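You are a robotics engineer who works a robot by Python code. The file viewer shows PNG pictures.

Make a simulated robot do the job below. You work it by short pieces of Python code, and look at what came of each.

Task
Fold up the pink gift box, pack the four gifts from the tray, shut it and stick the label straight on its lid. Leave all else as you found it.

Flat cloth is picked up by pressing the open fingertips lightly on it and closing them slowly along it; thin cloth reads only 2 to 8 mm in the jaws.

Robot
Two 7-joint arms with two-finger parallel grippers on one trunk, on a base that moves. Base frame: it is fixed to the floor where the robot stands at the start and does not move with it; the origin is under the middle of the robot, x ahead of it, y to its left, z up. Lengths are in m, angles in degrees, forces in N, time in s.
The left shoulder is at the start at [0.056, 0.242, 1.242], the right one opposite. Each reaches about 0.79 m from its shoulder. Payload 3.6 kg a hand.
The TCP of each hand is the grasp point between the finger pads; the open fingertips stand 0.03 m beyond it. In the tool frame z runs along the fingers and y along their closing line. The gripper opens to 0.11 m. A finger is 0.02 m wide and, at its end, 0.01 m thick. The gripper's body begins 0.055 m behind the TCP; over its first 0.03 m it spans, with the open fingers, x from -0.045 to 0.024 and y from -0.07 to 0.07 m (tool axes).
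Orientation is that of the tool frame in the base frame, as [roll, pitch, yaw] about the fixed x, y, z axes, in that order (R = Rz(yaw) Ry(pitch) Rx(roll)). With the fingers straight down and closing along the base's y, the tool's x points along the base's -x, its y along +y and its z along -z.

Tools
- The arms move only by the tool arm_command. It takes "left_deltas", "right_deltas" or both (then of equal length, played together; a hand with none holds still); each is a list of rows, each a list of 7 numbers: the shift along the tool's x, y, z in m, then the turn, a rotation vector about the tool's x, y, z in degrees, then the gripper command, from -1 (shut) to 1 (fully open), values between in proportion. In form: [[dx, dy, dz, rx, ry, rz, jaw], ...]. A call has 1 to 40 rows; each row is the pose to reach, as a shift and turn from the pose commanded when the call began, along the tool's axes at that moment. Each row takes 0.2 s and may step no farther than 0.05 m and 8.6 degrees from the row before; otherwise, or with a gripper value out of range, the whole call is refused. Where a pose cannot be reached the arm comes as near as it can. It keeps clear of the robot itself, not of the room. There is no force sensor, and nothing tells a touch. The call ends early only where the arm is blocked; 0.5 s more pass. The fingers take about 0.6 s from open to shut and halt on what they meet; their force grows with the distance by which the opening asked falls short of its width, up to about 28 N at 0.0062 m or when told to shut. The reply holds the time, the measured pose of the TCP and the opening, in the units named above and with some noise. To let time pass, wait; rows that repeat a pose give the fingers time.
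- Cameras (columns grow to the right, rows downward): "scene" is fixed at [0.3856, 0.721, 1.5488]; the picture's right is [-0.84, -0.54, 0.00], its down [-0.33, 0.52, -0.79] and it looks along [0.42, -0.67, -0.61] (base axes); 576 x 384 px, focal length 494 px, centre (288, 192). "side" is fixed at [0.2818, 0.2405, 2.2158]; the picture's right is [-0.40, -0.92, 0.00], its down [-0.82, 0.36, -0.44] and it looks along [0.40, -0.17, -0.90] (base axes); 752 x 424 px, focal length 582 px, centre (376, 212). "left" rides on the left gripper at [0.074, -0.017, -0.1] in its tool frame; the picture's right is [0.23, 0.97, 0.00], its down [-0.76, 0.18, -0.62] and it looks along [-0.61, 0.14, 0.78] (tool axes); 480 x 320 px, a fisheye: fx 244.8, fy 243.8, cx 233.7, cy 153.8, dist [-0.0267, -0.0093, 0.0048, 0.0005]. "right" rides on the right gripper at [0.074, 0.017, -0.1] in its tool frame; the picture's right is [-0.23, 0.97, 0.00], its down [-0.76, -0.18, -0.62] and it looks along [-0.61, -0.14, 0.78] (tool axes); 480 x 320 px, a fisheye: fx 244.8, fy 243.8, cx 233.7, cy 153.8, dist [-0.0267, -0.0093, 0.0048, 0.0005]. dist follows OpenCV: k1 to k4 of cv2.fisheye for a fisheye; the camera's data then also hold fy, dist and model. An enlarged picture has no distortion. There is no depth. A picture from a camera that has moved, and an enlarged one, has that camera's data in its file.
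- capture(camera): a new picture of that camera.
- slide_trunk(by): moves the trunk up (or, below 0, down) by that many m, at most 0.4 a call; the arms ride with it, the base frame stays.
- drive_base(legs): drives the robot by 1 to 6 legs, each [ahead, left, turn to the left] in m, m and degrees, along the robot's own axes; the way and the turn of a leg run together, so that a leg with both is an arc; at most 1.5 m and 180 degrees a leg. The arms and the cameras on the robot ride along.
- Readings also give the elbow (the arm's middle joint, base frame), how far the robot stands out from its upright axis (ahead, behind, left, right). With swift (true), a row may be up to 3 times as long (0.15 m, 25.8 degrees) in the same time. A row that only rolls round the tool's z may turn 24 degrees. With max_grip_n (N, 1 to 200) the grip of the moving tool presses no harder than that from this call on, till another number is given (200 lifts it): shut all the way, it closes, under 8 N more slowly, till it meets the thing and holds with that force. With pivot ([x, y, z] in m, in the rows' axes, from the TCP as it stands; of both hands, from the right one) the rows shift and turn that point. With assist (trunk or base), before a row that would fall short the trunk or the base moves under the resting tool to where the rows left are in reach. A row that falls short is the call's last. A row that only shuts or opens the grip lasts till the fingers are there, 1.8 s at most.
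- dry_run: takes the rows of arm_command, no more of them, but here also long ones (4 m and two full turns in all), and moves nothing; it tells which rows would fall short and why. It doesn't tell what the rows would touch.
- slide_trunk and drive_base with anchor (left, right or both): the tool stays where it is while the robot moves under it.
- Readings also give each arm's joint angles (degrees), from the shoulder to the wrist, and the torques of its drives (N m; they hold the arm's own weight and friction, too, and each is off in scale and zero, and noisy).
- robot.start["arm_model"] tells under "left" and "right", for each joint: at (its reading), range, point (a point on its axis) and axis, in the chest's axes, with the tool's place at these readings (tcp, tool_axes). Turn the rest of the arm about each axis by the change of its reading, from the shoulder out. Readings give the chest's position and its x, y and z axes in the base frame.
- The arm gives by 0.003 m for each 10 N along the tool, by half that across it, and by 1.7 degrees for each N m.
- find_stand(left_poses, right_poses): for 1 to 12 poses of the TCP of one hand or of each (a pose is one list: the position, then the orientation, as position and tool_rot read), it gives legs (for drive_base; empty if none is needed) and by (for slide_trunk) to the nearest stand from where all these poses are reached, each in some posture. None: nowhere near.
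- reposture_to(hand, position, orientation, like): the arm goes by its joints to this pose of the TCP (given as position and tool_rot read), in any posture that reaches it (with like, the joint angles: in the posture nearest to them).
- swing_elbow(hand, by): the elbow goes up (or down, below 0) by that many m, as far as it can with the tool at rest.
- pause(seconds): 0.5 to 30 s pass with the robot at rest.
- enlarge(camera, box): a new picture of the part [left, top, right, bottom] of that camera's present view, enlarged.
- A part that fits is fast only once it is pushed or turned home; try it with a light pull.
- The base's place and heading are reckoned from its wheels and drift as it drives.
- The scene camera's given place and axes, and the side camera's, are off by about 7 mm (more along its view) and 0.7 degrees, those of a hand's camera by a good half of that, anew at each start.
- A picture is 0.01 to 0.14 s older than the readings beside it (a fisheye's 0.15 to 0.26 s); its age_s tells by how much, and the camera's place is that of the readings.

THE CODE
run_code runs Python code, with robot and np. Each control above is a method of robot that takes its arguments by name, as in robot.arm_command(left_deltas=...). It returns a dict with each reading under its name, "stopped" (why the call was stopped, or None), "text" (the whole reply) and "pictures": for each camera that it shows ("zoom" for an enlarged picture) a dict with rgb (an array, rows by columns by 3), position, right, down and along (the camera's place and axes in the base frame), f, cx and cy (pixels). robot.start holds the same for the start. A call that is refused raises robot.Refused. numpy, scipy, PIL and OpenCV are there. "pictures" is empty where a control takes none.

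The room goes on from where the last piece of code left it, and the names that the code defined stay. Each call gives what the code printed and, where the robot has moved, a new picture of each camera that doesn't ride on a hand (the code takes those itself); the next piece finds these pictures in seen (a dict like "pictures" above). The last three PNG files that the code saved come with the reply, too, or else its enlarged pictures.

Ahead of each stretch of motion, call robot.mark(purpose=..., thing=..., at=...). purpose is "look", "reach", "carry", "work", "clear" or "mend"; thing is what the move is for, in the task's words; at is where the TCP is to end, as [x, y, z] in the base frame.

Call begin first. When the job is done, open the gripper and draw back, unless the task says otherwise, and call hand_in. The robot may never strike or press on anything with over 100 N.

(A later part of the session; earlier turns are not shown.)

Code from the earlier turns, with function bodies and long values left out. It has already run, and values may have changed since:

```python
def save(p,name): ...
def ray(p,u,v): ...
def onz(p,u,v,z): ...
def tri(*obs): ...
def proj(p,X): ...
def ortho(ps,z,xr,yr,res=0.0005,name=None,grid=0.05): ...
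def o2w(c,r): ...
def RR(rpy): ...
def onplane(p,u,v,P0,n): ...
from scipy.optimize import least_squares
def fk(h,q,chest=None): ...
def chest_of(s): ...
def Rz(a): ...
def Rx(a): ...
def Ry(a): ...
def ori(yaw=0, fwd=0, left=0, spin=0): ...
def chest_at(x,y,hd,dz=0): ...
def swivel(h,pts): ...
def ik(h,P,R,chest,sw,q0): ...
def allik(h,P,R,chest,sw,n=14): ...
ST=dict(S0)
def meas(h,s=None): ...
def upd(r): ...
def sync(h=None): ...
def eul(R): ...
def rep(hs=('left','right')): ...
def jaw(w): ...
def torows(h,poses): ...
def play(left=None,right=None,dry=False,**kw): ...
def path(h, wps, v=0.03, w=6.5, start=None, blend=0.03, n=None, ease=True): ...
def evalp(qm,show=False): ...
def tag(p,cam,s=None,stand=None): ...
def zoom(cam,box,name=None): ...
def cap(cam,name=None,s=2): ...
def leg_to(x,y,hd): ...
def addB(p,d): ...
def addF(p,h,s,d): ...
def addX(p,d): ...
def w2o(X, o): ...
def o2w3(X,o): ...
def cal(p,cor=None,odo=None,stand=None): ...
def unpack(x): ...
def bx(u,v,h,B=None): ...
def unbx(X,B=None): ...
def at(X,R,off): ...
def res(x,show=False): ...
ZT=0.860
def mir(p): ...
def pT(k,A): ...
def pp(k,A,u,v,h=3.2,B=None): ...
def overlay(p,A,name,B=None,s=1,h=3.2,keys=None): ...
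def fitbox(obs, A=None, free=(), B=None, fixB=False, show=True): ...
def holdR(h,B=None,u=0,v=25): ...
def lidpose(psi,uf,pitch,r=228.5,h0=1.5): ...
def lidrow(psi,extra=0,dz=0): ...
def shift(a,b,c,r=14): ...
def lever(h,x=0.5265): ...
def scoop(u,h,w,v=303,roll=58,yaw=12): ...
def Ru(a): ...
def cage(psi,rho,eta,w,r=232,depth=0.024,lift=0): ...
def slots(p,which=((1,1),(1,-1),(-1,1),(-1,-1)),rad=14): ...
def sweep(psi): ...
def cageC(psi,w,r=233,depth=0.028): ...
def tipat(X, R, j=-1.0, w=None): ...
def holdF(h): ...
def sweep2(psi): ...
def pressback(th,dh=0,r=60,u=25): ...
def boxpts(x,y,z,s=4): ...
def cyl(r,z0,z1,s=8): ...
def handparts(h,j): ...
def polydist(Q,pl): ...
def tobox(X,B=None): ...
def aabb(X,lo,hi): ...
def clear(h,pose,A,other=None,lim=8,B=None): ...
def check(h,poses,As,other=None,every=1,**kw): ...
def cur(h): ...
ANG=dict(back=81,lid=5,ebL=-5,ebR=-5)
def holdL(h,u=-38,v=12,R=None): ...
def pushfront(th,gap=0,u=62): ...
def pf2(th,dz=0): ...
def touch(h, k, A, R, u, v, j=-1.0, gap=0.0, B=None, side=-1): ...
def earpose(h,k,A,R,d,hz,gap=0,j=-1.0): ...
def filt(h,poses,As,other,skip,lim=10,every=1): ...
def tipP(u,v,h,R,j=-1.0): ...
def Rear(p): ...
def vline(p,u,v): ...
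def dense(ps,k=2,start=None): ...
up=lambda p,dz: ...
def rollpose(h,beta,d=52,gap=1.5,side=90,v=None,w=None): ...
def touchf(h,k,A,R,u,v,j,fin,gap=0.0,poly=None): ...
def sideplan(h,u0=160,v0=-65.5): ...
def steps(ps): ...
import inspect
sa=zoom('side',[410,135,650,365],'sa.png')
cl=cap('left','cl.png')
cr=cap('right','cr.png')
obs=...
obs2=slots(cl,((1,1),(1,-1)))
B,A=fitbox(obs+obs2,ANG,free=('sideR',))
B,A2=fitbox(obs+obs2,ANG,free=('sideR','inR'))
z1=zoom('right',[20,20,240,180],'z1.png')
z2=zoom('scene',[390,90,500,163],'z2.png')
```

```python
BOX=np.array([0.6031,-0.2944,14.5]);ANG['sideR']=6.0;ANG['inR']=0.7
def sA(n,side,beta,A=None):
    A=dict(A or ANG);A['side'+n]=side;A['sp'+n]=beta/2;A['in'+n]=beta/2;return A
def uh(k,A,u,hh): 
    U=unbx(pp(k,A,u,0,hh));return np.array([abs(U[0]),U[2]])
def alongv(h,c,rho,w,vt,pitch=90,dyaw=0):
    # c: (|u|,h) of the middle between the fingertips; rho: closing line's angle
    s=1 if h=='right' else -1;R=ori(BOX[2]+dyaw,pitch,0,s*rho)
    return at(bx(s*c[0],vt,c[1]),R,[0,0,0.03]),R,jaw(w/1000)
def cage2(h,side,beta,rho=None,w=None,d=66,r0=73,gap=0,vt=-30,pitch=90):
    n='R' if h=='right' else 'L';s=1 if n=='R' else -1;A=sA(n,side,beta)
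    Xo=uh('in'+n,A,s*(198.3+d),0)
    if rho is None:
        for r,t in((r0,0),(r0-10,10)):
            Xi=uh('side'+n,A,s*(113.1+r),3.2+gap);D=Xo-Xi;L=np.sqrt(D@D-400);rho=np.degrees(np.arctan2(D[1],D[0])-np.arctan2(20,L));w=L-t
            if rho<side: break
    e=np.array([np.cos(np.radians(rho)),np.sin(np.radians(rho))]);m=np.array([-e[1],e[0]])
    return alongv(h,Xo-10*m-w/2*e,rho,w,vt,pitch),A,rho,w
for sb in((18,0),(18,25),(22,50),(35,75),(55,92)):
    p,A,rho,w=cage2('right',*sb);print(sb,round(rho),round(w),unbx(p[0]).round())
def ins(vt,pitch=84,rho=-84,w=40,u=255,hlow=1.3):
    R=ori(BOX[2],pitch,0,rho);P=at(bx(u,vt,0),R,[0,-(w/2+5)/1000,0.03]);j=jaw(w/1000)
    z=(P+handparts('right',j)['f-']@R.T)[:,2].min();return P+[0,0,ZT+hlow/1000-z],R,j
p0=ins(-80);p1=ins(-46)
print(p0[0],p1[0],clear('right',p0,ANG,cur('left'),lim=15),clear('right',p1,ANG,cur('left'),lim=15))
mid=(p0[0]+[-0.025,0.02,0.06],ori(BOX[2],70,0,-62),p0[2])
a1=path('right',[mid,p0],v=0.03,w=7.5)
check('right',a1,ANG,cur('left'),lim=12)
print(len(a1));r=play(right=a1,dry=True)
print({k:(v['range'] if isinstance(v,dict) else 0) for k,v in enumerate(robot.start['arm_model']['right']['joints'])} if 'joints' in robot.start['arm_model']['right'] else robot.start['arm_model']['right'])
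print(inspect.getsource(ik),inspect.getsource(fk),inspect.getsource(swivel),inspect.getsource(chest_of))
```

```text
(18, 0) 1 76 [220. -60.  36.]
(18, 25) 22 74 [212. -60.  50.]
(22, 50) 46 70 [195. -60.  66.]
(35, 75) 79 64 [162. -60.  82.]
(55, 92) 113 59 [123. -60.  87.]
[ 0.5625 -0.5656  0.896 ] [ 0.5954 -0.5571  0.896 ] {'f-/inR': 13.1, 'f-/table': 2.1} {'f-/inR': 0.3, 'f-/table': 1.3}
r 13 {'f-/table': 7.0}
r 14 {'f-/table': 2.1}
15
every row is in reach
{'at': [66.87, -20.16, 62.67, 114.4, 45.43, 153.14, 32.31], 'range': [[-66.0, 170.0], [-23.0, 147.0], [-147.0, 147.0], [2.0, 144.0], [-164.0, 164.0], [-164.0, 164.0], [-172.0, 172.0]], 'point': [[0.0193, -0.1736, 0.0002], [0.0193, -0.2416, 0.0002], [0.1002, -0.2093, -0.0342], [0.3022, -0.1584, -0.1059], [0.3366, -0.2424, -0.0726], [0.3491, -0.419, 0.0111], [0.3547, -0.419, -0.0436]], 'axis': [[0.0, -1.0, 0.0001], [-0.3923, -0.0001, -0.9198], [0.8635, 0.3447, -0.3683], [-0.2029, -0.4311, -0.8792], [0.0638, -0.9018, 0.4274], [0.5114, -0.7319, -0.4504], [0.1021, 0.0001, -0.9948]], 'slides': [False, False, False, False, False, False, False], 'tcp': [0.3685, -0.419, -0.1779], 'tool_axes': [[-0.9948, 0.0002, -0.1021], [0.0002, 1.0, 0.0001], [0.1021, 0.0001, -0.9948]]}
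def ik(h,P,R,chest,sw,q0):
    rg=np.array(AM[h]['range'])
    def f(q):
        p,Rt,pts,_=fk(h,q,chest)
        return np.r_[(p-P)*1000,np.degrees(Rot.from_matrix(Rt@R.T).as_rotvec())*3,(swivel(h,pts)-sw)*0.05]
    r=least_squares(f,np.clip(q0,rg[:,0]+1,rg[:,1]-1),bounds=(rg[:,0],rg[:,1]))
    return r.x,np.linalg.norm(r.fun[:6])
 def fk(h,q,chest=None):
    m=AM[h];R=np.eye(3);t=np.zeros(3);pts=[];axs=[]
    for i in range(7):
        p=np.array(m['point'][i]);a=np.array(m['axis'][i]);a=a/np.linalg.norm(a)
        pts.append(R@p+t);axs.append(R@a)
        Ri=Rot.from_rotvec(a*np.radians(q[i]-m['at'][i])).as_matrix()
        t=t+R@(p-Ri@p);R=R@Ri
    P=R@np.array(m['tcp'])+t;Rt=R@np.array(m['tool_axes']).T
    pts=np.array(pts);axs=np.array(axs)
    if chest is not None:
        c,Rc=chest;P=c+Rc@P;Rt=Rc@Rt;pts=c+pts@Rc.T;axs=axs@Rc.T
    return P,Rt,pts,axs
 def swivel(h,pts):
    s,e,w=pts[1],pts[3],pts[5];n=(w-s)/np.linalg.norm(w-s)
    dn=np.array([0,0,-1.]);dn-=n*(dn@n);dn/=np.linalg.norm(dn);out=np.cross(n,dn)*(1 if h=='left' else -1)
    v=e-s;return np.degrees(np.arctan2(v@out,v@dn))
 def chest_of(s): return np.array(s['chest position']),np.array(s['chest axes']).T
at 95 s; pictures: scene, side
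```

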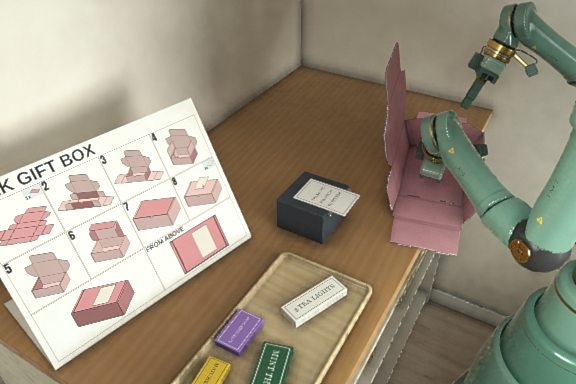

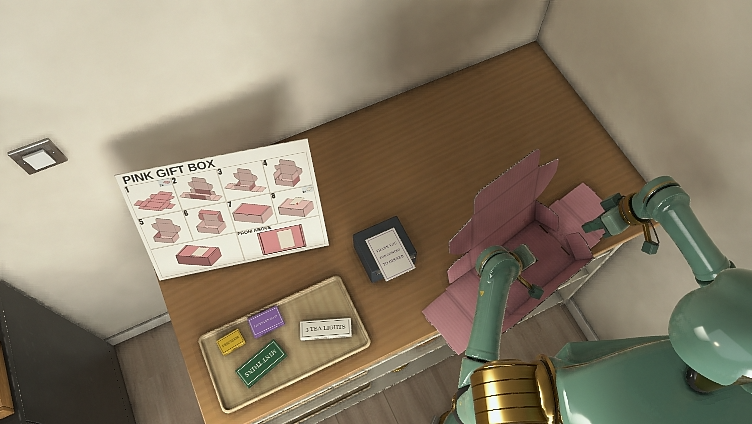

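```python
ch=chest_of(ST);q0=np.array(ST['right_joint angles']);print(swivel('right',fk('right',q0,ch)[2]))
def foldplan(h,sbs):
    return [cage2(h,*sb) for sb in sbs]
lift=[cage2('right',s,0,rho=r,w=w,vt=vt,pitch=pt) for s,r,w,vt,pt in((9,-80,44,-42,85),(12,-68,52,-36,87),(14,-50,62,-32,89),(16,-30,72,-30,90),(17.5,-12,76,-30,90))]
fold=foldplan('right',[(18,0),(18,12),(18,25),(20,38),(23,50),(28,63),(35,75),(44,85),(55,92)])
allp=a1+[p1]+[x[0] for x in lift+fold]
for sw in(15,30,45):
    q=q0.copy();print('sw',sw)
    for i,p in enumerate(allp):
        q,e=ik('right',p[0],p[1],ch,sw,q)
        if i in(4,9,14,15,18,21,25,29): pts=fk('right',q,ch)[2];print(i,q.round(),round(e,1),pts[3].round(3),pts[5].round(3))
filt('right',[x[0] for x in lift+fold],[x[1] for x in lift+fold],cur('left'),('inR','spR','sideR'),lim=12)
```

```text
31.161065443104697
sw 15
4 [  9.  12.  -8. 117.  72. -98.  42.] 0.0 [ 0.189 -0.525  1.001] [ 0.451 -0.559  1.119]
9 [ -8.  10.   5. 113.  73. -58.  26.] 0.0 [ 0.105 -0.485  0.996] [ 0.372 -0.59   1.028]
14 [ -4.   8.   5.  87. 113. -47.  -2.] 0.0 [ 0.131 -0.487  0.993] [ 0.38  -0.613  0.916]
15 [  1.   9.   0.  82. 113. -41.  -4.] 0.0 [ 0.154 -0.499  0.994] [ 0.412 -0.604  0.916]
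18 [  1.   9.  -4.  84. 122. -38. -46.] 0.0 [ 0.152 -0.496  0.993] [ 0.417 -0.583  0.918]
21 [   1.    9.   -6.   80.  131.  -38. -107.] 0.0 [ 0.154 -0.494  0.993] [ 0.416 -0.57   0.896]
25 [  -3.   10.  -10.   91.  122.  -30. -147.] 0.0 [ 0.133 -0.491  0.993] [ 0.41  -0.545  0.927]
29 [ -7.  14. -23. 101. -62.  12. -50.] 0.0 [ 0.107 -0.495  0.997] [ 0.392 -0.476  0.947]
sw 30
4 [ 12.  24. -17. 117.  73. -86.  46.] 0.0 [ 0.18  -0.583  1.022] [ 0.451 -0.559  1.119]
9 [ -8.  22.  -4. 113.  70. -45.  31.] 0.0 [ 0.087 -0.541  1.012] [ 0.372 -0.59   1.028]
14 [ -4.  18.  -6.  87. 125. -35. -11.] 0.0 [ 0.116 -0.531  1.004] [ 0.38  -0.613  0.916]
15 [  2.  19. -12.  82. 128. -30. -14.] 0.0 [ 0.144 -0.542  1.004] [ 0.412 -0.604  0.916]
18 [  2.  19. -16.  84. 141. -28. -61.] 0.0 [ 0.144 -0.541  1.004] [ 0.417 -0.583  0.918]
21 [   3.   18.  -19.   80.  153.  -29. -124.] 0.0 [ 0.149 -0.537  1.003] [ 0.416 -0.57   0.896]
25 [   0.   20.  -21.   91.  147.  -20. -168.] 0.0 [ 0.131 -0.54   1.004] [ 0.41  -0.545  0.927]
29 [  -1.   23.  -35.  101.   29.    8. -130.] 0.0 [ 0.118 -0.548  1.009] [ 0.392 -0.476  0.947]
sw 45
4 [ 18.  36. -29. 117.  72. -73.  51.] 0.0 [ 0.18  -0.636  1.055] [ 0.451 -0.559  1.119]
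9 [ -6.  34. -14. 113.  63. -32.  41.] 0.0 [ 0.083 -0.597  1.037] [ 0.372 -0.59   1.028]
14 [ -1.  28. -18.  87. 147. -25. -29.] 0.0 [ 0.112 -0.576  1.021] [ 0.38  -0.613  0.916]
15 [  6.  28. -25.  82. 154. -22. -35.] 0.0 [ 0.144 -0.584  1.021] [ 0.412 -0.604  0.916]
18 [  5.  26. -25.  84. 164. -22. -80.] 0.0 [ 0.145 -0.574  1.017] [ 0.417 -0.583  0.918]
21 [   4.   21.  -24.   80.  164.  -27. -133.] 0.0 [ 0.15  -0.553  1.008] [ 0.416 -0.57   0.896]
25 [   0.   21.  -23.   91.  152.  -19. -172.] 0.0 [ 0.131 -0.545  1.006] [ 0.41  -0.545  0.927]
29 [   7.   32.  -49.  101.   70.   20. -168.] 0.0 [ 0.141 -0.595  1.027] [ 0.392 -0.476  0.947]
r 0 {'f-/table': 9.2}
r 2 {'body/table': 10.0}
r 3 {'body/table': 7.1}
r 4 {'body/table': 8.8}
r 13 {'f+/efR': 1.5}
at 95 s; pictures: none, as the robot has not moved
```

```python
def fpts(w,g):
    return np.array([[x,g*(w/2+y),z] for x in(-10,10) for y in(0,10) for z in np.arange(-20,30.1,1.0)])/1000
def fgap(pose,g,k,A,side,vlim):
    w=(pose[2]+1)*55;U=tobox(pose[0]+fpts(w,g)@pose[1].T);U=U[U[:,1]>vlim];Rk,t=pT(k,A);Q=(U-t)@Rk
    c=(tobox((pose[0]+pose[1]@np.array([0,g*(w/2+5),30])/1000)[None])[0]-t)@Rk
    i=np.argmax(Q[:,2]) if side<0 else np.argmin(Q[:,2])
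    return (-Q[i,2] if side<0 else Q[i,2]-3.2),abs(c[0]),abs(Q[i,0])
def cage3(h,side,beta,pitch,vt=-32,rho=None,w=None,d=55,r=62,gap=0,gapo=0,A=None):
    n='R' if h=='right' else 'L';s=1 if n=='R' else -1;A=sA(n,side,beta,A)
    p,_,r0,w0=cage2(h,side,beta,rho,w);U=unbx(p[0])
    def mk(x): return alongv(h,x[:2],x[2] if rho is None else rho,x[3] if w is None else w,vt,pitch)
    def f(x):
        p=mk(x);a=fgap(p,-s,'in'+n,A,-1,-66.5);out=[a[0]-gapo,a[1]-198.3-d]
        if rho is None: b=fgap(p,s,'side'+n,A,1,-72.5);out+=[b[0]-gap,b[1]-113.1-r]
        else: out+=[x[2]-rho,x[3]-w]
        return out
    x=least_squares(f,[abs(U[0]),U[2],r0,w0],diff_step=1e-3).x;p=mk(x)
    return p,A,x,np.round(fgap(p,-s,'in'+n,A,-1,-66.5)+fgap(p,s,'side'+n,A,1,-72.5),1)
lift=[cage3('right',s,0,pt,vt,r,w,d=57) for s,r,w,vt,pt in((9.5,-80,44,-44,84),(13,-70,52,-40,83),(16,-54,62,-36,81),(19,-34,72,-34,79),(21,-14,76,-32,77))]
fold=[cage3('right',s,b,pt,d=d,r=r) for s,b,pt,d,r in((22,0,76,56,63),(22,12,75,55,64),(22,25,74,54,66),(23,38,73,53,66),(25,50,72,52,66),(29,63,70,52,66),(35,75,69,53,66),(43,84,68,54,66),(52,90,67,55,66))]
for x in lift+fold: print(x[1]['sideR'],x[1]['spR']*2,x[2].round(),x[3])
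allp=a1+[p1]+[x[0] for x in lift+fold]
for sw in(15,30,45):
    q=q0.copy();print('sw',sw)
    for i,p in enumerate(allp):
        q,e=ik('right',p[0],p[1],ch,sw,q)
        if i in(15,18,21,25,29): pts=fk('right',q,ch)[2];print(i,q.round(),round(e,1),pts[3].round(3),pts[5].round(3))
filt('right',[x[0] for x in lift+fold],[x[1] for x in lift+fold],cur('left'),('inR','spR','sideR'),lim=12)
r=play(right=a1+path('right',[p1]+[x[0] for x in lift+fold],start=a1[-1],v=0.02,w=7.5),dry=True)
```

```text
9.5 0.0 [250.  43. -80.  44.] [  0.  255.3 265.6  38.3 254.8 244.8]
13 0.0 [243.  52. -70.  52.] [ -0.  255.3 265.3  42.8 247.6 238.3]
16 0.0 [232.  56. -54.  62.] [ -0.  255.3 264.1  43.7 230.5 222.8]
19 0.0 [219.  54. -34.  72.] [ -0.  255.3 262.1  36.4 205.7 200.8]
21 0.0 [211.  44. -14.  76.] [ -0.  255.3 259.7  16.7 184.7 183.1]
22 0.0 [209.  36.  -1.  75.] [  0.  254.3 256.9   0.  176.1 176.9]
22 12.0 [208.  42.   8.  72.] [ -0.  253.3 258.7  -0.  177.1 179.6]
22 25.0 [207.  49.  18.  67.] [ -0.  252.3 260.7   0.  179.1 183.6]
23 38.0 [201.  56.  31.  63.] [ -0.  251.3 262.8   0.  179.1 175.7]
25 50.0 [193.  63.  44.  59.] [ -0.  250.3 264.5   0.  179.1 177.8]
29 63.0 [180.  71.  61.  55.] [ -0.  250.3 251.1   0.  179.1 180.5]
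35 75.0 [167.  78.  78.  53.] [ -0.  251.3 252.5   0.  179.1 182.6]
43 84.0 [151.  84.  95.  52.] [ -0.  252.3 253.8   0.  179.1 184. ]
52 90.0 [135.  87. 109.  51.] [  0.  253.3 254.9  -0.  179.1 184.9]
sw 15
15 [  1.   9.   0.  82. 113. -41.  -4.] 0.0 [ 0.154 -0.499  0.994] [ 0.412 -0.604  0.916]
18 [ -1.  10.  -3.  92.  96. -37. -17.] 0.0 [ 0.143 -0.497  0.993] [ 0.416 -0.583  0.951]
21 [ -2.  10.  -8.  93.  83. -33. -60.] 0.0 [ 0.139 -0.495  0.993] [ 0.418 -0.559  0.949]
25 [ -3.  11. -10. 103.  63. -37. -80.] 0.0 [ 0.132 -0.497  0.994] [ 0.418 -0.541  0.991]
29 [  -4.   14.  -21.  115.   36.  -43. -114.] 0.0 [ 0.123 -0.503  0.996] [ 0.41  -0.484  1.033]
sw 30
15 [  2.  19. -12.  82. 128. -30. -14.] 0.0 [ 0.144 -0.542  1.004] [ 0.412 -0.604  0.916]
18 [  1.  20. -14.  92. 104. -24. -22.] 0.0 [ 0.134 -0.545  1.006] [ 0.416 -0.583  0.951]
21 [  1.  20. -19.  93.  84. -20. -57.] 0.0 [ 0.134 -0.545  1.006] [ 0.418 -0.559  0.949]
25 [  0.  22. -21. 103.  53. -26. -66.] 0.0 [ 0.129 -0.552  1.009] [ 0.418 -0.541  0.991]
29 [  2.  25. -31. 115.  25. -38. -94.] 0.0 [ 0.132 -0.562  1.012] [ 0.41  -0.484  1.033]
sw 45
15 [  6.  28. -25.  82. 154. -22. -35.] 0.0 [ 0.144 -0.584  1.021] [ 0.412 -0.604  0.916]
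18 [  5.  30. -27.  92. 125. -11. -39.] 0.0 [ 0.137 -0.592  1.026] [ 0.416 -0.583  0.951]
21 [  6.  30. -32.  93.  79.  -7. -49.] 0.0 [ 0.141 -0.592  1.026] [ 0.418 -0.559  0.949]
25 [  6.  32. -33. 103.  30. -17. -37.] 0.0 [ 0.138 -0.603  1.032] [ 0.418 -0.541  0.991]
29 [ 11.  34. -44. 115.  10. -36. -69.] 0.0 [ 0.152 -0.615  1.038] [ 0.41  -0.484  1.033]
r 0 {'f-/table': 9.1}
r 13 {'f+/efR': 11.6}
every row is in reach
at 95 s; pictures: scene, side
```

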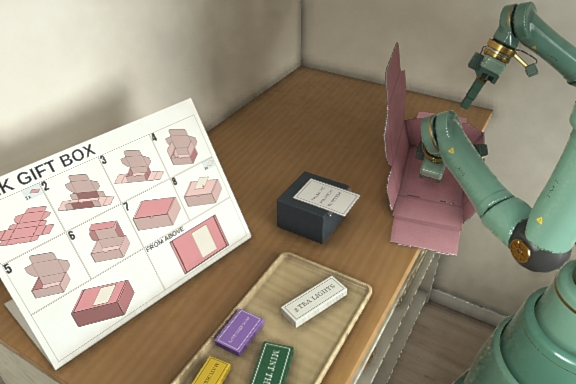

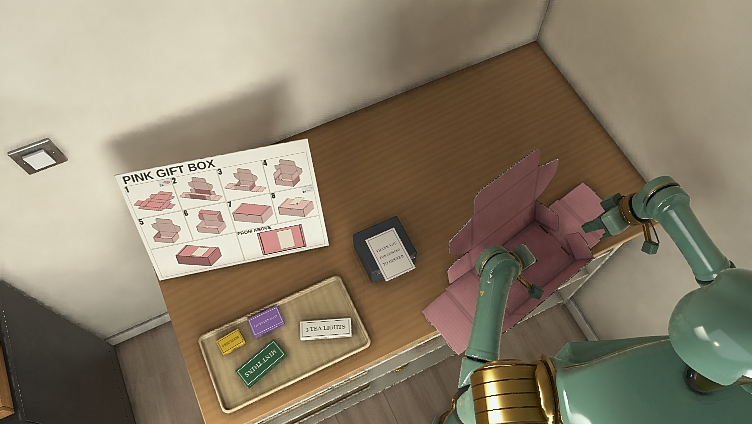

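```python
robot.mark(purpose='mend',thing='right side wall of the pink gift box',at=[float(x) for x in p0[0]])
a1=path('right',[mid,up(p0,1.0)],v=0.03,w=7.5)
r=play(right=a1);rep()
cr=cap('right','cr.png');overlay(cr,ANG,'cr.png',s=2,keys=['sideR','spR','inR','front','efR'])
z1=zoom('right',[140,40,340,190],'z1.png')
```

```text
left P [ 0.5985 -0.2715  0.8931] err mm [-0.4  2.1  6.7] rot err [-0.5 -0.5  0.2] open 0.0 
    q [  4.   1. -15. 108.  54. -97.  74.] elb [0.3427, -0.0011, 0.9879] tq [3.53, -0.14, -2.05, 2.8, -0.13, -1.09, 0.03]
right P [ 0.5606 -0.5632  0.8961] err mm [-1.9  2.4 -0.9] rot err [ 0.1 -0.   0.1] open 0.0399 
    q [ -3.   3.  12.  87. 109. -54.   2.] elb [0.1411, -0.4611, 0.9914] tq [7.53, 2.87, 0.01, 4.73, 0.34, -0.07, 0.01]
at 98 s; pictures: scene, side, cr.png, z1.png
```

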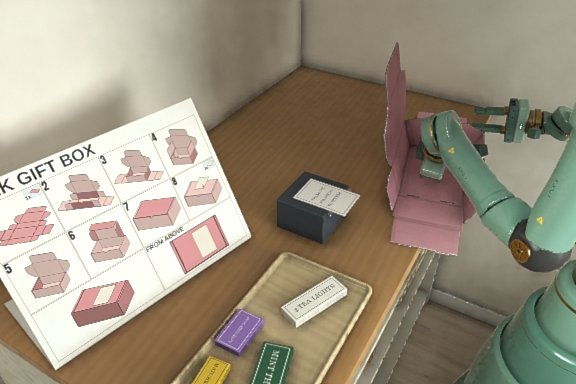

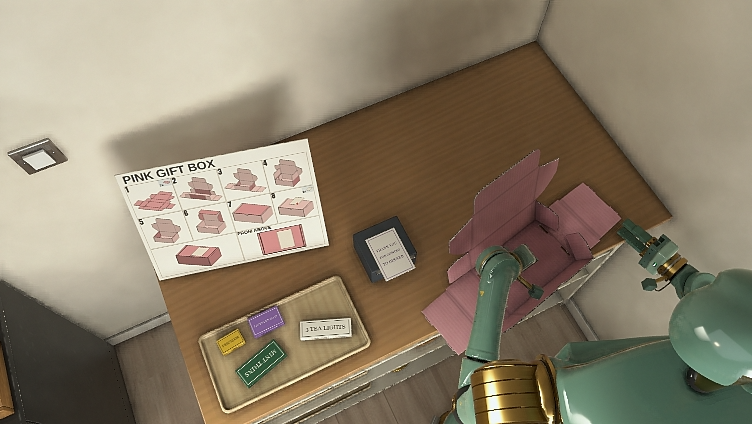

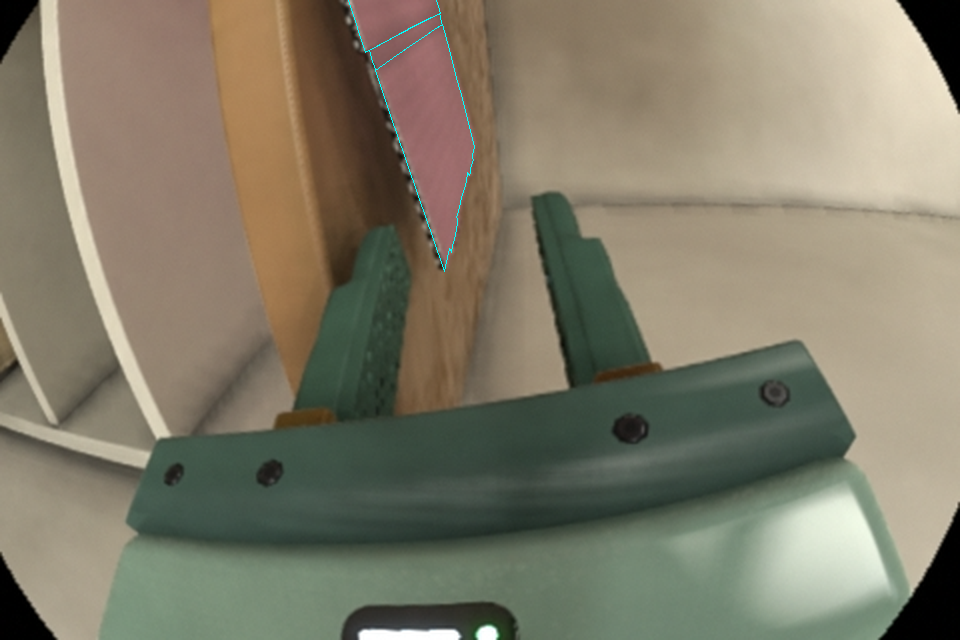

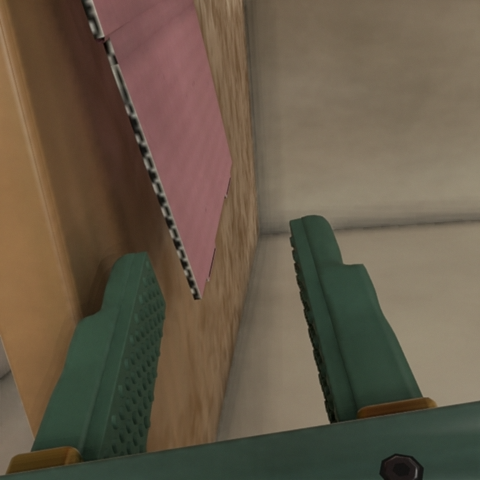

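```python
seq=path('right',[up(p1,0.8)]+[x[0] for x in lift+fold[:5]],v=0.014,w=7.5,blend=0.004)
robot.mark(purpose='work',thing='right side wall of the pink gift box',at=[float(x) for x in seq[-1][0]])
print(len(seq));r=play(right=seq);rep()
A=fold[4][1]
cr=cap('right','cr.png');overlay(cr,A,'cr.png',s=2,keys=['sideR','spR','inR','front','efR'])
sa=zoom('side',[500,150,690,310],'sa.png');overlay(sa,A,'sa.png',s=2)
cl=cap('left','cl.png');overlay(cl,A,'cl.png',s=2)
```

```text
22
left P [ 0.5983 -0.2714  0.893 ] err mm [-0.6  2.2  6.6] rot err [-0.5 -0.5  0.1] open 0.0 
    q [  4.   1. -15. 108.  54. -97.  74.] elb [0.3462, 0.0005, 0.9896] tq [3.77, 0.07, -1.74, 2.83, -0.16, -1.1, 0.05]
right P [ 0.5912 -0.4947  0.9324] err mm [-1.6  1.5 -0.1] rot err [0.4 0.  0. ] open 0.0589 
    q [ -4.   3.  -2. 104.  66. -46. -87.] elb [0.1378, -0.4552, 0.9924] tq [7.15, 0.85, 0.31, 4.58, 0.09, 0.07, -0.22]
at 103 s; pictures: scene, side, cr.png, sa.png, cl.png
```

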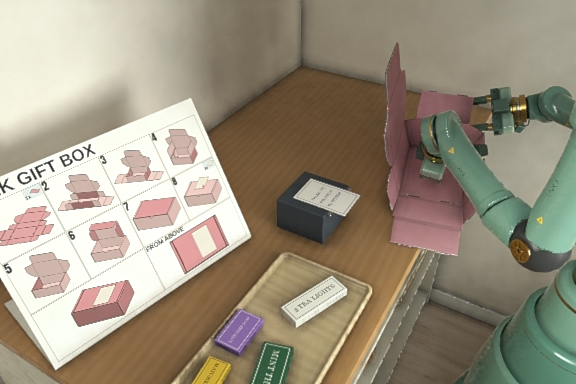

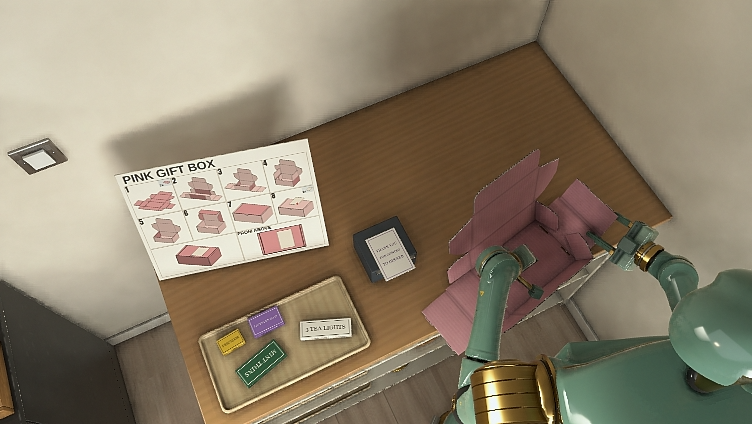

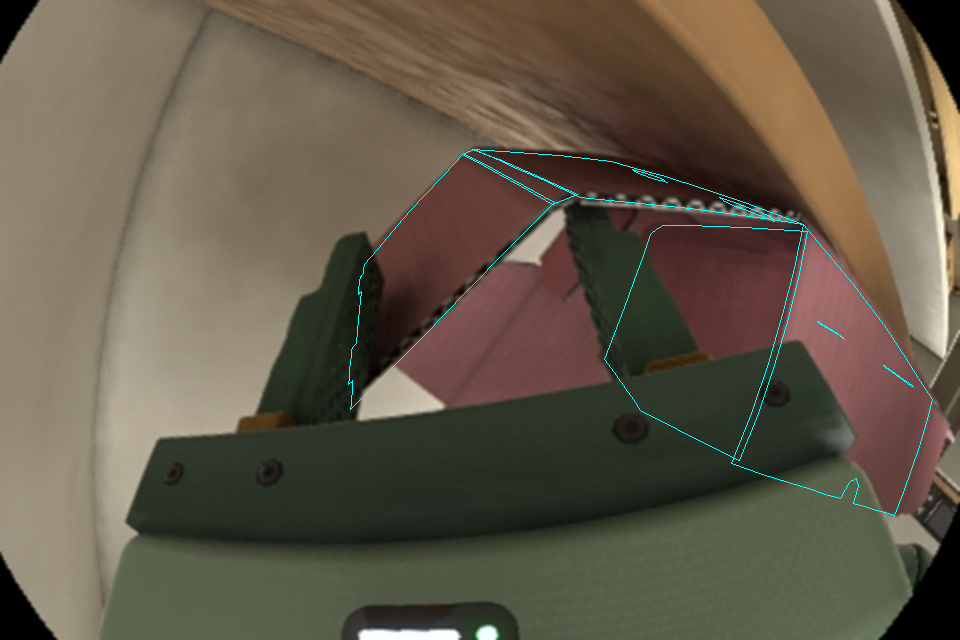

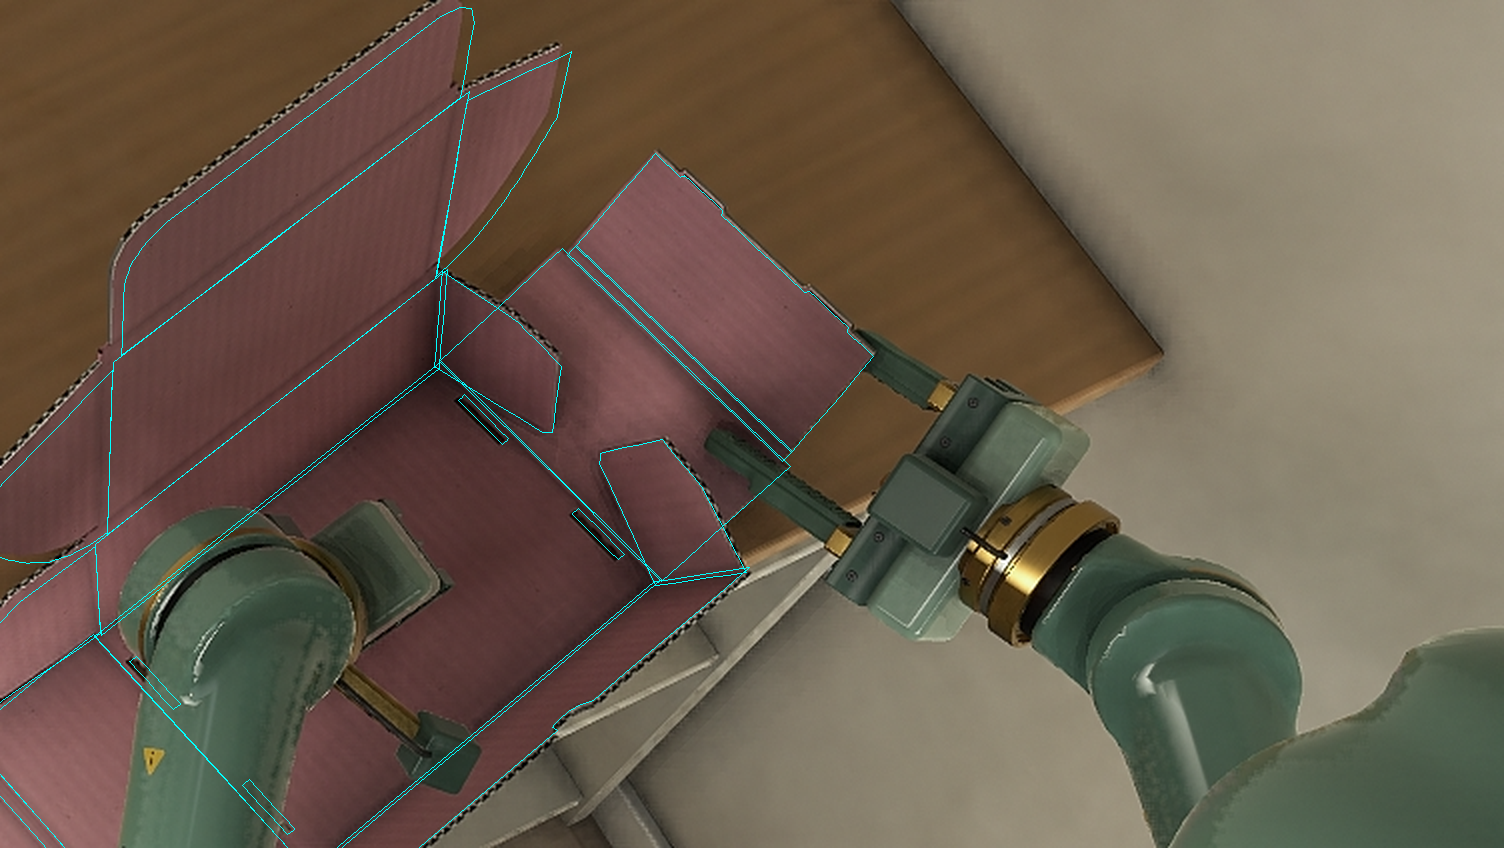

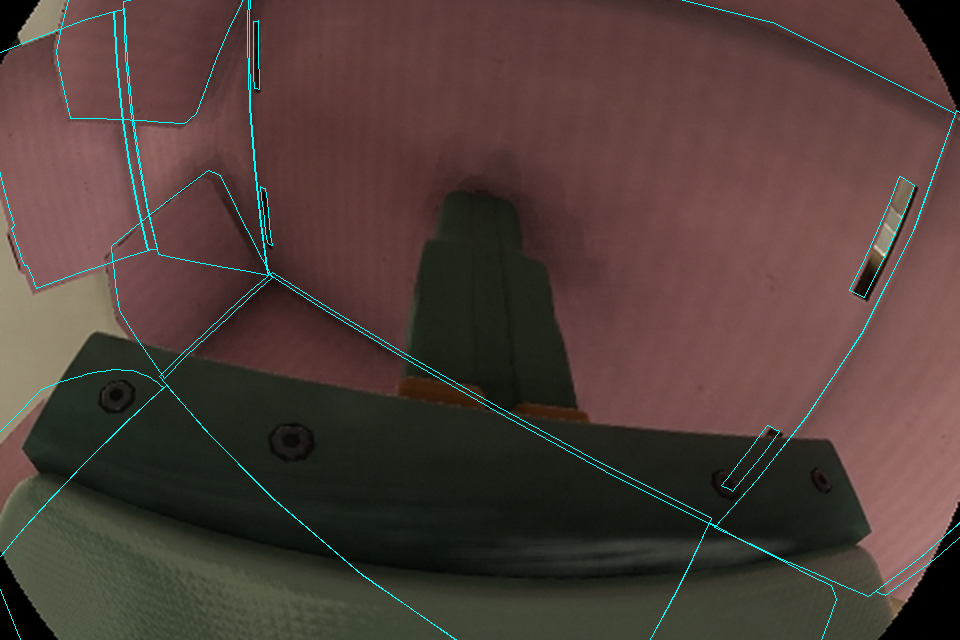

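```python
fold2=[cage3('right',s,b,pt,d=d,r=r) for s,b,pt,d,r in((29,63,70,52,66),(35,75,69,53,66),(43,85,68,54,66),(50,93,67,55,66),(56,98,66,55,66))]
unw=[cage3('right',s,b,pt,vt,rho,w,d=d) for s,b,pt,vt,rho,w,d in((46,84,65,-38,92,52,54),(36,66,63,-48,70,52,52),(29,52,60,-62,52,54,52))]
Arest=sA('R',28,50)
for x in fold2+unw: print(x[1]['sideR'],x[1]['spR']*2,x[2].round(),x[3])
Rh=ori(BOX[2],16);wH=0.088
def holdR2(h,u=42,v=12): return at(bx(u,v,h),Rh,[0.01,0,0.03]),Rh,jaw(wH)
o1=alongv('right',(186,92),42,60,-84,55)
o2=alongv('right',(150,135),24,76,-72,40)
o3=alongv('right',(80,125),6,88,-20,22)
go=path('right',[x[0] for x in unw]+[o1,o2,o3,holdR2(85,50,6),holdR2(12)],start=fold2[-1][0],v=0.028,w=7.5,blend=0.02)
filt('right',[x[0] for x in fold2],[x[1] for x in fold2],cur('left'),('inR','spR','sideR'),lim=12)
print(len(go));check('right',go,Arest,cur('left'),lim=9)
```

```text
29 63.0 [180.  71.  61.  55.] [ -0.  250.3 251.1   0.  179.1 180.5]
35 75.0 [167.  78.  78.  53.] [ -0.  251.3 252.5   0.  179.1 182.6]
43 85.0 [151.  84.  96.  52.] [ -0.  252.3 253.8   0.  179.1 184.2]
50 93.0 [137.  85. 110.  50.] [  0.  253.3 254.9  -0.  179.1 185.4]
56 98.0 [126.  85. 121.  49.] [  0.  253.3 254.9  -0.  179.1 186. ]
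46 84.0 [144.  86.  92.  52.] [ -0.  252.3 254.9   4.5 175.5 179.5]
36 66.0 [170.  82.  70.  52.] [  0.  250.3 251.5   4.5 182.3 184.3]
29 52.0 [188.  72.  52.  54.] [ -0.  250.3 260.9  24.3 185.3 185.4]
r 4 {'f+/efR': 8.2}
24
r 0 {'f+/efR': 8.9}
r 7 {'f-/inR': 0.1}
r 8 {'f+/sideR': 8.8, 'f-/inR': -1.6}
r 9 {'f-/inR': -1.6}
r 10 {'f-/inR': -1.3}
r 11 {'f-/inR': 1.4}
r 12 {'f-/inR': 5.8}
r 18 {'f+/other': 16.1}
r 19 {'f+/other': 1.2}
r 20 {'f+/other': 0.4, 'body/other': 23.3}
r 21 {'f+/other': 0.4, 'body/other': 2.5}
r 22 {'f+/other': 0.3, 'body/other': 0.4}
r 23 {'f+/base': 8.8, 'f+/other': 0.5, 'f-/base': 8.8, 'body/other': 0.6}
at 103 s; pictures: none, as the robot has not moved
```

```python
def RearL(p): return ori(BOX[2],np.interp(p,[60,150],[25,14]),-np.interp(p,[30,115,160],[35,14,16]),-np.interp(p,[0,70],[40,0]))
def RfrL(p): return ori(BOX[2],np.interp(p,[0,90,160],[30,20,8]),-np.interp(p,[0,60,120,160],[8,16,16,14]),0)
def earplan(k,Rf,A0,ps=(-4,6,18,32,46,60,74,88,102,116,130,144,155,163),d=47):
    out=[];As=[]
    for p in ps:
        A=dict(A0,**{k:p});hz=np.interp(p,[0,70,105,163],[30,32,41,38])
        out.append(earpose('left',k,A,Rf(p),d,hz));As.append(A)
    return out,As
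Arest=sA('R',28,50)
eb,Aeb=earplan('ebL',RearL,Arest);ef,Aef=earplan('efL',RfrL,dict(Arest,ebL=82))
def holdR2(h,u=50,v=8): return at(bx(u,v,h),Rh,[0.01,0,0.03]),Rh,jaw(wH)
wH=0.08
H=holdR2(3.2)
check('right',[H],Arest,None,lim=12)
print('back');filt('left',eb,Aeb,H,('ebL',),lim=9)
print('front');filt('left',ef,Aef,H,('efL',),lim=9)
for p in eb[::3]+ef[::3]: print(unbx(p[0]+p[1]@[0,0,0.03]).round())
ql=np.array(ST['left_joint angles']);print(swivel('left',fk('left',ql,ch)[2]))
q=ql.copy()
for p in eb[::3]+ef[::3]:
    q,e=ik('left',p[0],p[1],ch,20,q);pts=fk('left',q,ch)[2];print(q.round(),round(e,1),pts[3].round(3),pts[5].round(3))
```

```text
r 0 {'f+/base': -0.0, 'f+/table': 3.2, 'f-/base': -0.0, 'f-/ebR': 10.8, 'f-/table': 3.2, 'body/efR': 10.7}
back
l 0 {'f+/table': 8.2, 'body/disp': 0.0}
l 1 {'body/disp': 13.4}
front
[-153.  132.   17.]
[-163.   75.   25.]
[-137.   37.   32.]
[-101.   33.   42.]
[-73.  50.  41.]
[-156.  -97.   26.]
[-158.  -68.   26.]
[-135.  -39.   32.]
[-103.  -35.   43.]
[-73. -53.  43.]
1.5749440383294397
[ -9.  14.   1. 116.  43. -73.  27.] 0.0 [0.312 0.092 1.001] [ 0.574 -0.025  1.04 ]
[-18.  14.  -2. 127.  37. -73.  51.] 0.0 [0.265 0.108 1.011] [ 0.516 -0.031  1.05 ]
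[-10.  20. -20. 130.  31. -93.  96.] 0.0 [0.312 0.115 1.008] [ 0.5   -0.094  1.076]
[   6.   17.  -30.  124.   46. -121.  113.] 0.0 [0.382 0.07  1.001] [ 0.53  -0.156  1.105]
[  11.   15.  -28.  118.   51. -119.  110.] 0.0 [0.406 0.049 1.004] [ 0.567 -0.168  1.107]
[   8.   28.  -73.  134.   35. -141.  159.] 0.0 [0.392 0.112 1.016] [ 0.357 -0.169  1.075]
[  -1.   30.  -57.  136.   26. -122.  138.] 0.0 [0.36  0.139 1.021] [ 0.392 -0.142  1.079]
[  -4.   26.  -42.  135.   31. -114.  123.] 0.0 [0.344 0.124 1.012] [ 0.439 -0.139  1.088]
[   3.   21.  -40.  132.   45. -122.  124.] 0.0 [0.369 0.089 1.004] [ 0.472 -0.162  1.107]
[   9.   17.  -42.  127.   57. -130.  131.] 0.0 [0.394 0.057 1.002] [ 0.488 -0.193  1.114]
at 103 s; pictures: none, as the robot has not moved
```

```python
def dispd(h,p):
    X=np.concatenate([p[0]+v@p[1].T for v in handparts(h,p[2]).values()])
    return min(aabb(X,(0.710,-0.052,0.85),(0.825,0.074,0.936)),aabb(X,(0.676,-0.032,0.930),(0.8,0.052,0.940)))
res=[]
for d in(47,54):
  for fw in(25,32,40):
    for lf in(20,28,35,45):
      for sp in(-40,-20,0,20,-70):
        R=ori(BOX[2],fw,-lf,sp);A=dict(Arest,ebL=-4);p=earpose('left','ebL',A,R,d,30,gap=3)
        c=clear('left',p,A,None,lim=30);w=min([v for k,v in c.items() if k.split('/')[1] in('wL','lid','back','flap')]+[30])
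        t=min([v for k,v in c.items() if k.split('/')[1] in('table','sideL') ]+[30])
        res.append((round(min(w,dispd('left',p)-8),1),d,fw,lf,sp,w,round(dispd('left',p)),t,unbx(p[0]+p[1]@[0,0,0.03]).round().tolist()))
for x in sorted(res,reverse=True)[:14]: print(x)
```

```text
(np.float64(13.8), 54, 40, 45, 20, 14.9, 22, 6.3, [-160.0, 134.0, 16.0])
(np.float64(9.8), 54, 32, 45, 20, 14.9, 18, 9.7, [-161.0, 125.0, 19.0])
(np.float64(8.9), 54, 40, 45, 0, 12.2, 17, 3.3, [-160.0, 140.0, 15.0])
(np.float64(8.1), 54, 40, 45, -20, 13.4, 16, 3.4, [-160.0, 139.0, 15.0])
(np.float64(7.9), 54, 40, 45, -40, 30, 16, 5.5, [-160.0, 136.0, 16.0])
(7.4, 47, 32, 45, 20, 7.4, 16, 8.3, [-154.0, 130.0, 17.0])
(np.float64(6.8), 54, 32, 45, 0, 12.5, 15, 7.1, [-161.0, 128.0, 18.0])
(6.1, 47, 40, 45, 20, 6.1, 18, 4.1, [-153.0, 142.0, 14.0])
(np.float64(6.0), 54, 25, 45, 20, 14.4, 14, 12.7, [-161.0, 118.0, 21.0])
(np.float64(4.3), 47, 25, 45, 20, 7.1, 12, 11.5, [-154.0, 122.0, 20.0])
(np.float64(3.9), 47, 32, 45, -20, 4.4, 12, 4.1, [-153.0, 137.0, 15.0])
(np.float64(3.3), 47, 25, 45, -20, 4.3, 11, 6.7, [-154.0, 129.0, 18.0])
(np.float64(3.2), 54, 32, 45, -20, 13.2, 11, 6.0, [-161.0, 131.0, 17.0])
(np.float64(2.1), 54, 32, 45, -40, 30, 10, 7.9, [-161.0, 127.0, 18.0])
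at 103 s; pictures: none, as the robot has not moved
```

```python
def earposef(k,A,R,d,hz,w,fin,gap=0):
    s=-1;f=1 if k[1]=='b' else -1
    h0=unbx(pp(k,A,s*(110.1+d),f*(71.8+10),1.6))[2];h1=unbx(pp(k,A,s*(110.1+d),f*(71.8+40),1.6))[2]
    r=10+30*(hz-h0)/(h1-h0)
    return touchf('left',k,A,R,s*(110.1+d),f*(71.8+r),jaw(w/1000),fin,gap)
PS=(-4,6,18,32,46,60,74,88,102,116,130,144,155,163)
def planb(A0):
    out=[];As=[]
    for p in PS:
        A=dict(A0,ebL=p);R=ori(BOX[2],np.interp(p,[0,70,150],[-6,2,24]),-np.interp(p,[0,90,160],[46,36,28]),90)
        out.append(earposef('ebL',A,R,np.interp(p,[0,60,120,163],[47,46,47,44]),np.interp(p,[0,70,105,163],[29,32,41,38]),np.interp(p,[0,100],[104,14]),'f-'));As.append(A)
    return out,As
def planf(A0):
    out=[];As=[]
    for p in PS:
        A=dict(A0,efL=p);R=ori(BOX[2],np.interp(p,[0,70,150],[22,14,-4]),-np.interp(p,[0,90,160],[40,34,28]),90)
        out.append(earposef('efL',A,R,np.interp(p,[0,60,120,163],[47,46,47,44]),np.interp(p,[0,70,105,163],[29,32,41,38]),np.interp(p,[0,80],[84,6]),'f+'));As.append(A)
    return out,As
eb,Aeb=planb(Arest);ef,Aef=planf(dict(Arest,ebL=82))
print('back');filt('left',eb,Aeb,H,('ebL',),lim=9);print([round(dispd('left',p)) for p in eb[:4]])
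print('front');filt('left',ef,Aef,H,('efL',),lim=9)
for k,pl,As,fin,g in(('ebL',eb,Aeb,'f-',-1),('efL',ef,Aef,'f+',1)):
    for p,A in zip(pl,As):
        w=(p[2]+1)*0.055;c=clear('left',p,A,None,lim=9);print(A[k],unbx(p[0]+p[1]@[0,g*(w/2+0.005),0.03]).round(),{a:b for a,b in c.items() if k in a})
q=ql.copy()
for p in eb[::3]+ef[::3]:
    q,e=ik('left',p[0],p[1],ch,10,q);pts=fk('left',q,ch)[2];print(q.round(),round(e,1),pts[3].round(3),pts[5].round(3))
```

```text
back
l 0 {'f-/disp': 19.8, 'body/disp': 19.8}
[23, 34, 43, 50]
front
-4 [-156.   94.   26.] {'f-/ebL': -0.0}
6 [-158.   83.   27.] {'f-/ebL': 0.1}
18 [-158.   74.   27.] {'f-/ebL': -0.0}
32 [-155.   63.   28.] {'f-/ebL': -0.0}
46 [-150.   53.   29.] {'f-/ebL': 0.0}
60 [-143.   44.   30.] {'f-/ebL': -0.0}
74 [-134.   37.   32.] {'f-/ebL': 0.0}
88 [-122.   33.   37.] {'f+/ebL': 8.2, 'f-/ebL': 0.0}
102 [-110.   33.   41.] {'f+/ebL': 2.1, 'f-/ebL': -0.0}
116 [-98.  34.  42.] {'f+/ebL': 6.4, 'f-/ebL': 0.0}
130 [-88.  39.  41.] {'f-/ebL': -0.0}
144 [-78.  48.  41.] {'f-/ebL': -0.0}
155 [-73.  56.  40.] {'f-/ebL': -0.0}
163 [-70.  62.  40.] {'f-/ebL': 0.0}
-4 [-156.  -93.   26.] {'f+/efL': -0.0}
6 [-158.  -86.   26.] {'f+/efL': -0.0}
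18 [-158.  -76.   26.] {'f+/efL': 0.0}
32 [-155.  -65.   27.] {'f+/efL': -0.0}
46 [-151.  -55.   28.] {'f+/efL': 0.0}
60 [-143.  -46.   30.] {'f+/efL': 0.0, 'f-/efL': 6.8}
74 [-133.  -39.   32.] {'f+/efL': 0.0, 'f-/efL': -1.5}
88 [-122.  -36.   37.] {'f+/efL': 0.0, 'f-/efL': 1.0}
102 [-111.  -35.   41.] {'f+/efL': -0.0, 'f-/efL': 4.2}
116 [-99. -37.  42.] {'f+/efL': 0.0, 'f-/efL': 7.2}
130 [-88. -42.  42.] {'f+/efL': -0.0}
144 [-79. -51.  42.] {'f+/efL': 0.0}
155 [-73. -59.  41.] {'f+/efL': 0.0}
163 [-70. -66.  40.] {'f+/efL': 0.0}
[  -8.    4.   18.  116.   90. -114.  152.] 0.0 [0.298 0.048 0.993] [0.582 0.028 1.042]
[ -12.    3.   14.  122.   81. -109.  154.] 0.0 [0.275 0.051 0.996] [0.555 0.008 1.052]
[ -13.    6.    3.  126.   66. -100.  161.] 0.0 [0.274 0.063 0.998] [ 0.538 -0.035  1.065]
[-11.   8. -11. 128.  42. -93. 172.] 0.0 [0.288 0.059 0.995] [ 0.518 -0.097  1.078]
[ -7.   1. -16. 123.  23. -90. 172.] 0.0 [0.291 0.015 0.991] [ 0.518 -0.144  1.072]
[-39.  16. -12. 140.  22. -59. 167.] 0.0 [0.177 0.147 1.061] [ 0.4   -0.038  1.056]
[-34.  11.  -8. 138.  34. -69. 162.] 0.0 [0.188 0.119 1.041] [ 0.429 -0.04   1.06 ]
[-24.  12. -11. 135.  40. -83. 169.] 0.0 [0.234 0.105 1.018] [ 0.463 -0.064  1.069]
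[ -13.    0.   -8.  131.   54. -109.  172.] 0.0 [0.264 0.027 0.995] [ 0.508 -0.097  1.089]
[  -9.  -14.   -5.  126.   56. -127.  172.] 0.1 [ 0.261 -0.054  1.001] [ 0.524 -0.132  1.094]
at 103 s; pictures: none, as the robot has not moved
```

```python
def planb(A0):
    out=[];As=[]
    for p in PS:
        A=dict(A0,ebL=p);R=ori(BOX[2],np.interp(p,[0,70,150],[-4,2,24]),-np.interp(p,[0,90,160],[46,34,26]),-90)
        out.append(earposef('ebL',A,R,np.interp(p,[0,60,120,163],[47,46,47,44]),np.interp(p,[0,70,105,163],[29,32,41,38]),np.interp(p,[0,100],[104,10]),'f+'));As.append(A)
    return out,As
def planf(A0):
    out=[];As=[]
    for p in PS:
        A=dict(A0,efL=p);R=ori(BOX[2],np.interp(p,[0,70,150],[20,14,-4]),-np.interp(p,[0,90,160],[34,32,26]),-90)
        out.append(earposef('efL',A,R,np.interp(p,[0,60,120,163],[47,46,47,44]),np.interp(p,[0,70,105,163],[29,32,41,38]),np.interp(p,[0,110],[84,10]),'f-'));As.append(A)
    return out,As
eb,Aeb=planb(Arest);ef,Aef=planf(dict(Arest,ebL=82))
print('back');filt('left',eb,Aeb,H,('ebL',),lim=9);print([round(dispd('left',p)) for p in eb[:4]])
print('front');filt('left',ef,Aef,H,('efL',),lim=9)
def sh(p,du=0,dv=0,dh=0,dz=0,j=None): return (p[0]+bx(du,dv,dh)-bx(0,0,0)+p[1]@[0,0,dz/1000],p[1],p[2] if j is None else j)
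L0=cur('left');pre=sh(eb[0],dv=4,dz=-52);hook=sh(eb[0],dv=4)
l1=(sh(L0,du=-25,dh=45)[0],ori(BOX[2],0,-36,-15),-0.6)
l2=(sh(pre,du=35,dv=-40,dh=25)[0],ori(BOX[2],-2,-43,-65),0.4)
l3=sh(pre,du=-4,dv=-14,dh=4)
Lg=path('left',[l1,l2,l3,pre,hook],v=0.026,w=7.5,blend=0.012)
o1=alongv('right',(188,90),44,60,-86,56)
o2=alongv('right',(160,140),26,74,-84,40)
o3=alongv('right',(85,135),6,80,-25,22)
Rg=path('right',[x[0] for x in unw]+[o1,o2,o3,holdR2(85,54,4),holdR2(14),holdR2(-2.5)],start=fold2[-1][0],v=0.024,w=7.5,blend=0.012)
print(len(Lg),len(Rg));k=len(Rg)-len(Lg)+3
Lg2=[L0]*k+Lg
check('left',Lg2[k:],Arest,Rg[k:],lim=9);print([round(dispd('left',p)) for p in Lg])
check('right',Rg[7:],Arest,Lg2[7:],lim=9)
Rf=path('right',[x[0] for x in fold2],v=0.016,w=7.5,blend=0.004)
q=ql.copy()
for p in Lg[::3]+eb[::3]+ef[::3]:
    q,e=ik('left',p[0],p[1],ch,10,q);pts=fk('left',q,ch)[2];print(q.round(),round(e,1),pts[3].round(3),pts[5].round(3))
r=play(left=[L0]*len(Rf)+Lg2,right=Rf+Rg,dry=True)
```

```text
back
[25, 36, 45, 51]
front
17 26
l 0 {'f+/base': 2.2, 'f+/table': 5.4}
l 14 {'f+/ebL': 3.6, 'f+/disp': 19.7}
l 15 {'f+/ebL': 3.5, 'f+/disp': 17.6, 'body/disp': 19.6}
l 16 {'f+/ebL': 3.7, 'f+/disp': 17.7, 'body/disp': 17.7}
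[137, 143, 136, 122, 110, 101, 94, 89, 86, 84, 69, 54, 41, 25, 20, 20, 21]
r 0 {'f-/inR': -1.5}
r 1 {'f+/sideR': 8.6, 'f-/inR': -1.5}
r 2 {'f-/inR': -1.6}
r 3 {'f-/inR': 0.5}
r 4 {'f-/inR': 7.3}
r 17 {'f+/base': 2.6, 'f+/table': 5.8, 'f-/base': 2.6, 'f-/table': 5.8}
r 18 {'f+/base': -1.6, 'f+/table': 0.0, 'f-/base': -1.6, 'f-/table': 0.0}
[  5.   8. -20. 110.  56. -95.  77.] 0.0 [0.364 0.027 0.993] [ 0.575 -0.162  1.055]
[  -1.    9.  -12.  123.   63. -102.   62.] 0.0 [0.337 0.049 0.992] [ 0.558 -0.111  1.09 ]
[  -9.    7.    1.  130.   74. -109.   35.] 0.0 [0.299 0.06  0.994] [ 0.546 -0.046  1.1  ]
[ -12.    3.   17.  133.   90. -121.   10.] 0.0 [0.276 0.052 0.996] [0.541 0.015 1.107]
[ -10.    2.   26.  126.  100. -127.  -17.] 0.0 [0.283 0.045 0.994] [0.558 0.059 1.084]
[  -8.    3.   19.  117.   89. -113.  -28.] 0.0 [0.295 0.047 0.993] [0.579 0.033 1.047]
[  -9.    3.   18.  116.   87. -111.  -30.] 0.0 [0.291 0.048 0.993] [0.576 0.026 1.041]
[ -13.    3.   13.  122.   79. -107.  -26.] 0.0 [0.273 0.052 0.996] [0.553 0.005 1.053]
[ -12.    6.    2.  126.   65. -102.  -17.] 0.0 [0.279 0.062 0.997] [ 0.54  -0.039  1.069]
[ -9.  11. -14. 128.  42. -95.  -3.] 0.0 [0.303 0.068 0.996] [ 0.521 -0.102  1.082]
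[ -2.  11. -24. 122.  26. -94.   5.] 0.0 [0.333 0.054 0.993] [ 0.521 -0.149  1.076]
[-33.  18. -15. 141.  24. -73.  -5.] 0.0 [0.203 0.144 1.047] [ 0.413 -0.053  1.071]
[-30.  12.  -9. 139.  34. -80. -12.] 0.0 [0.207 0.116 1.031] [ 0.441 -0.05   1.072]
[-21.  12. -10. 135.  42. -90.  -8.] 0.0 [0.247 0.097 1.011] [ 0.475 -0.068  1.077]
[  -9.   11.  -15.  131.   55. -107.    3.] 0.0 [0.301 0.072 0.996] [ 0.511 -0.103  1.093]
[  -2.   10.  -20.  126.   64. -117.   13.] 0.0 [0.336 0.052 0.993] [ 0.528 -0.138  1.097]
every row is in reach
at 103 s; pictures: scene, side
```

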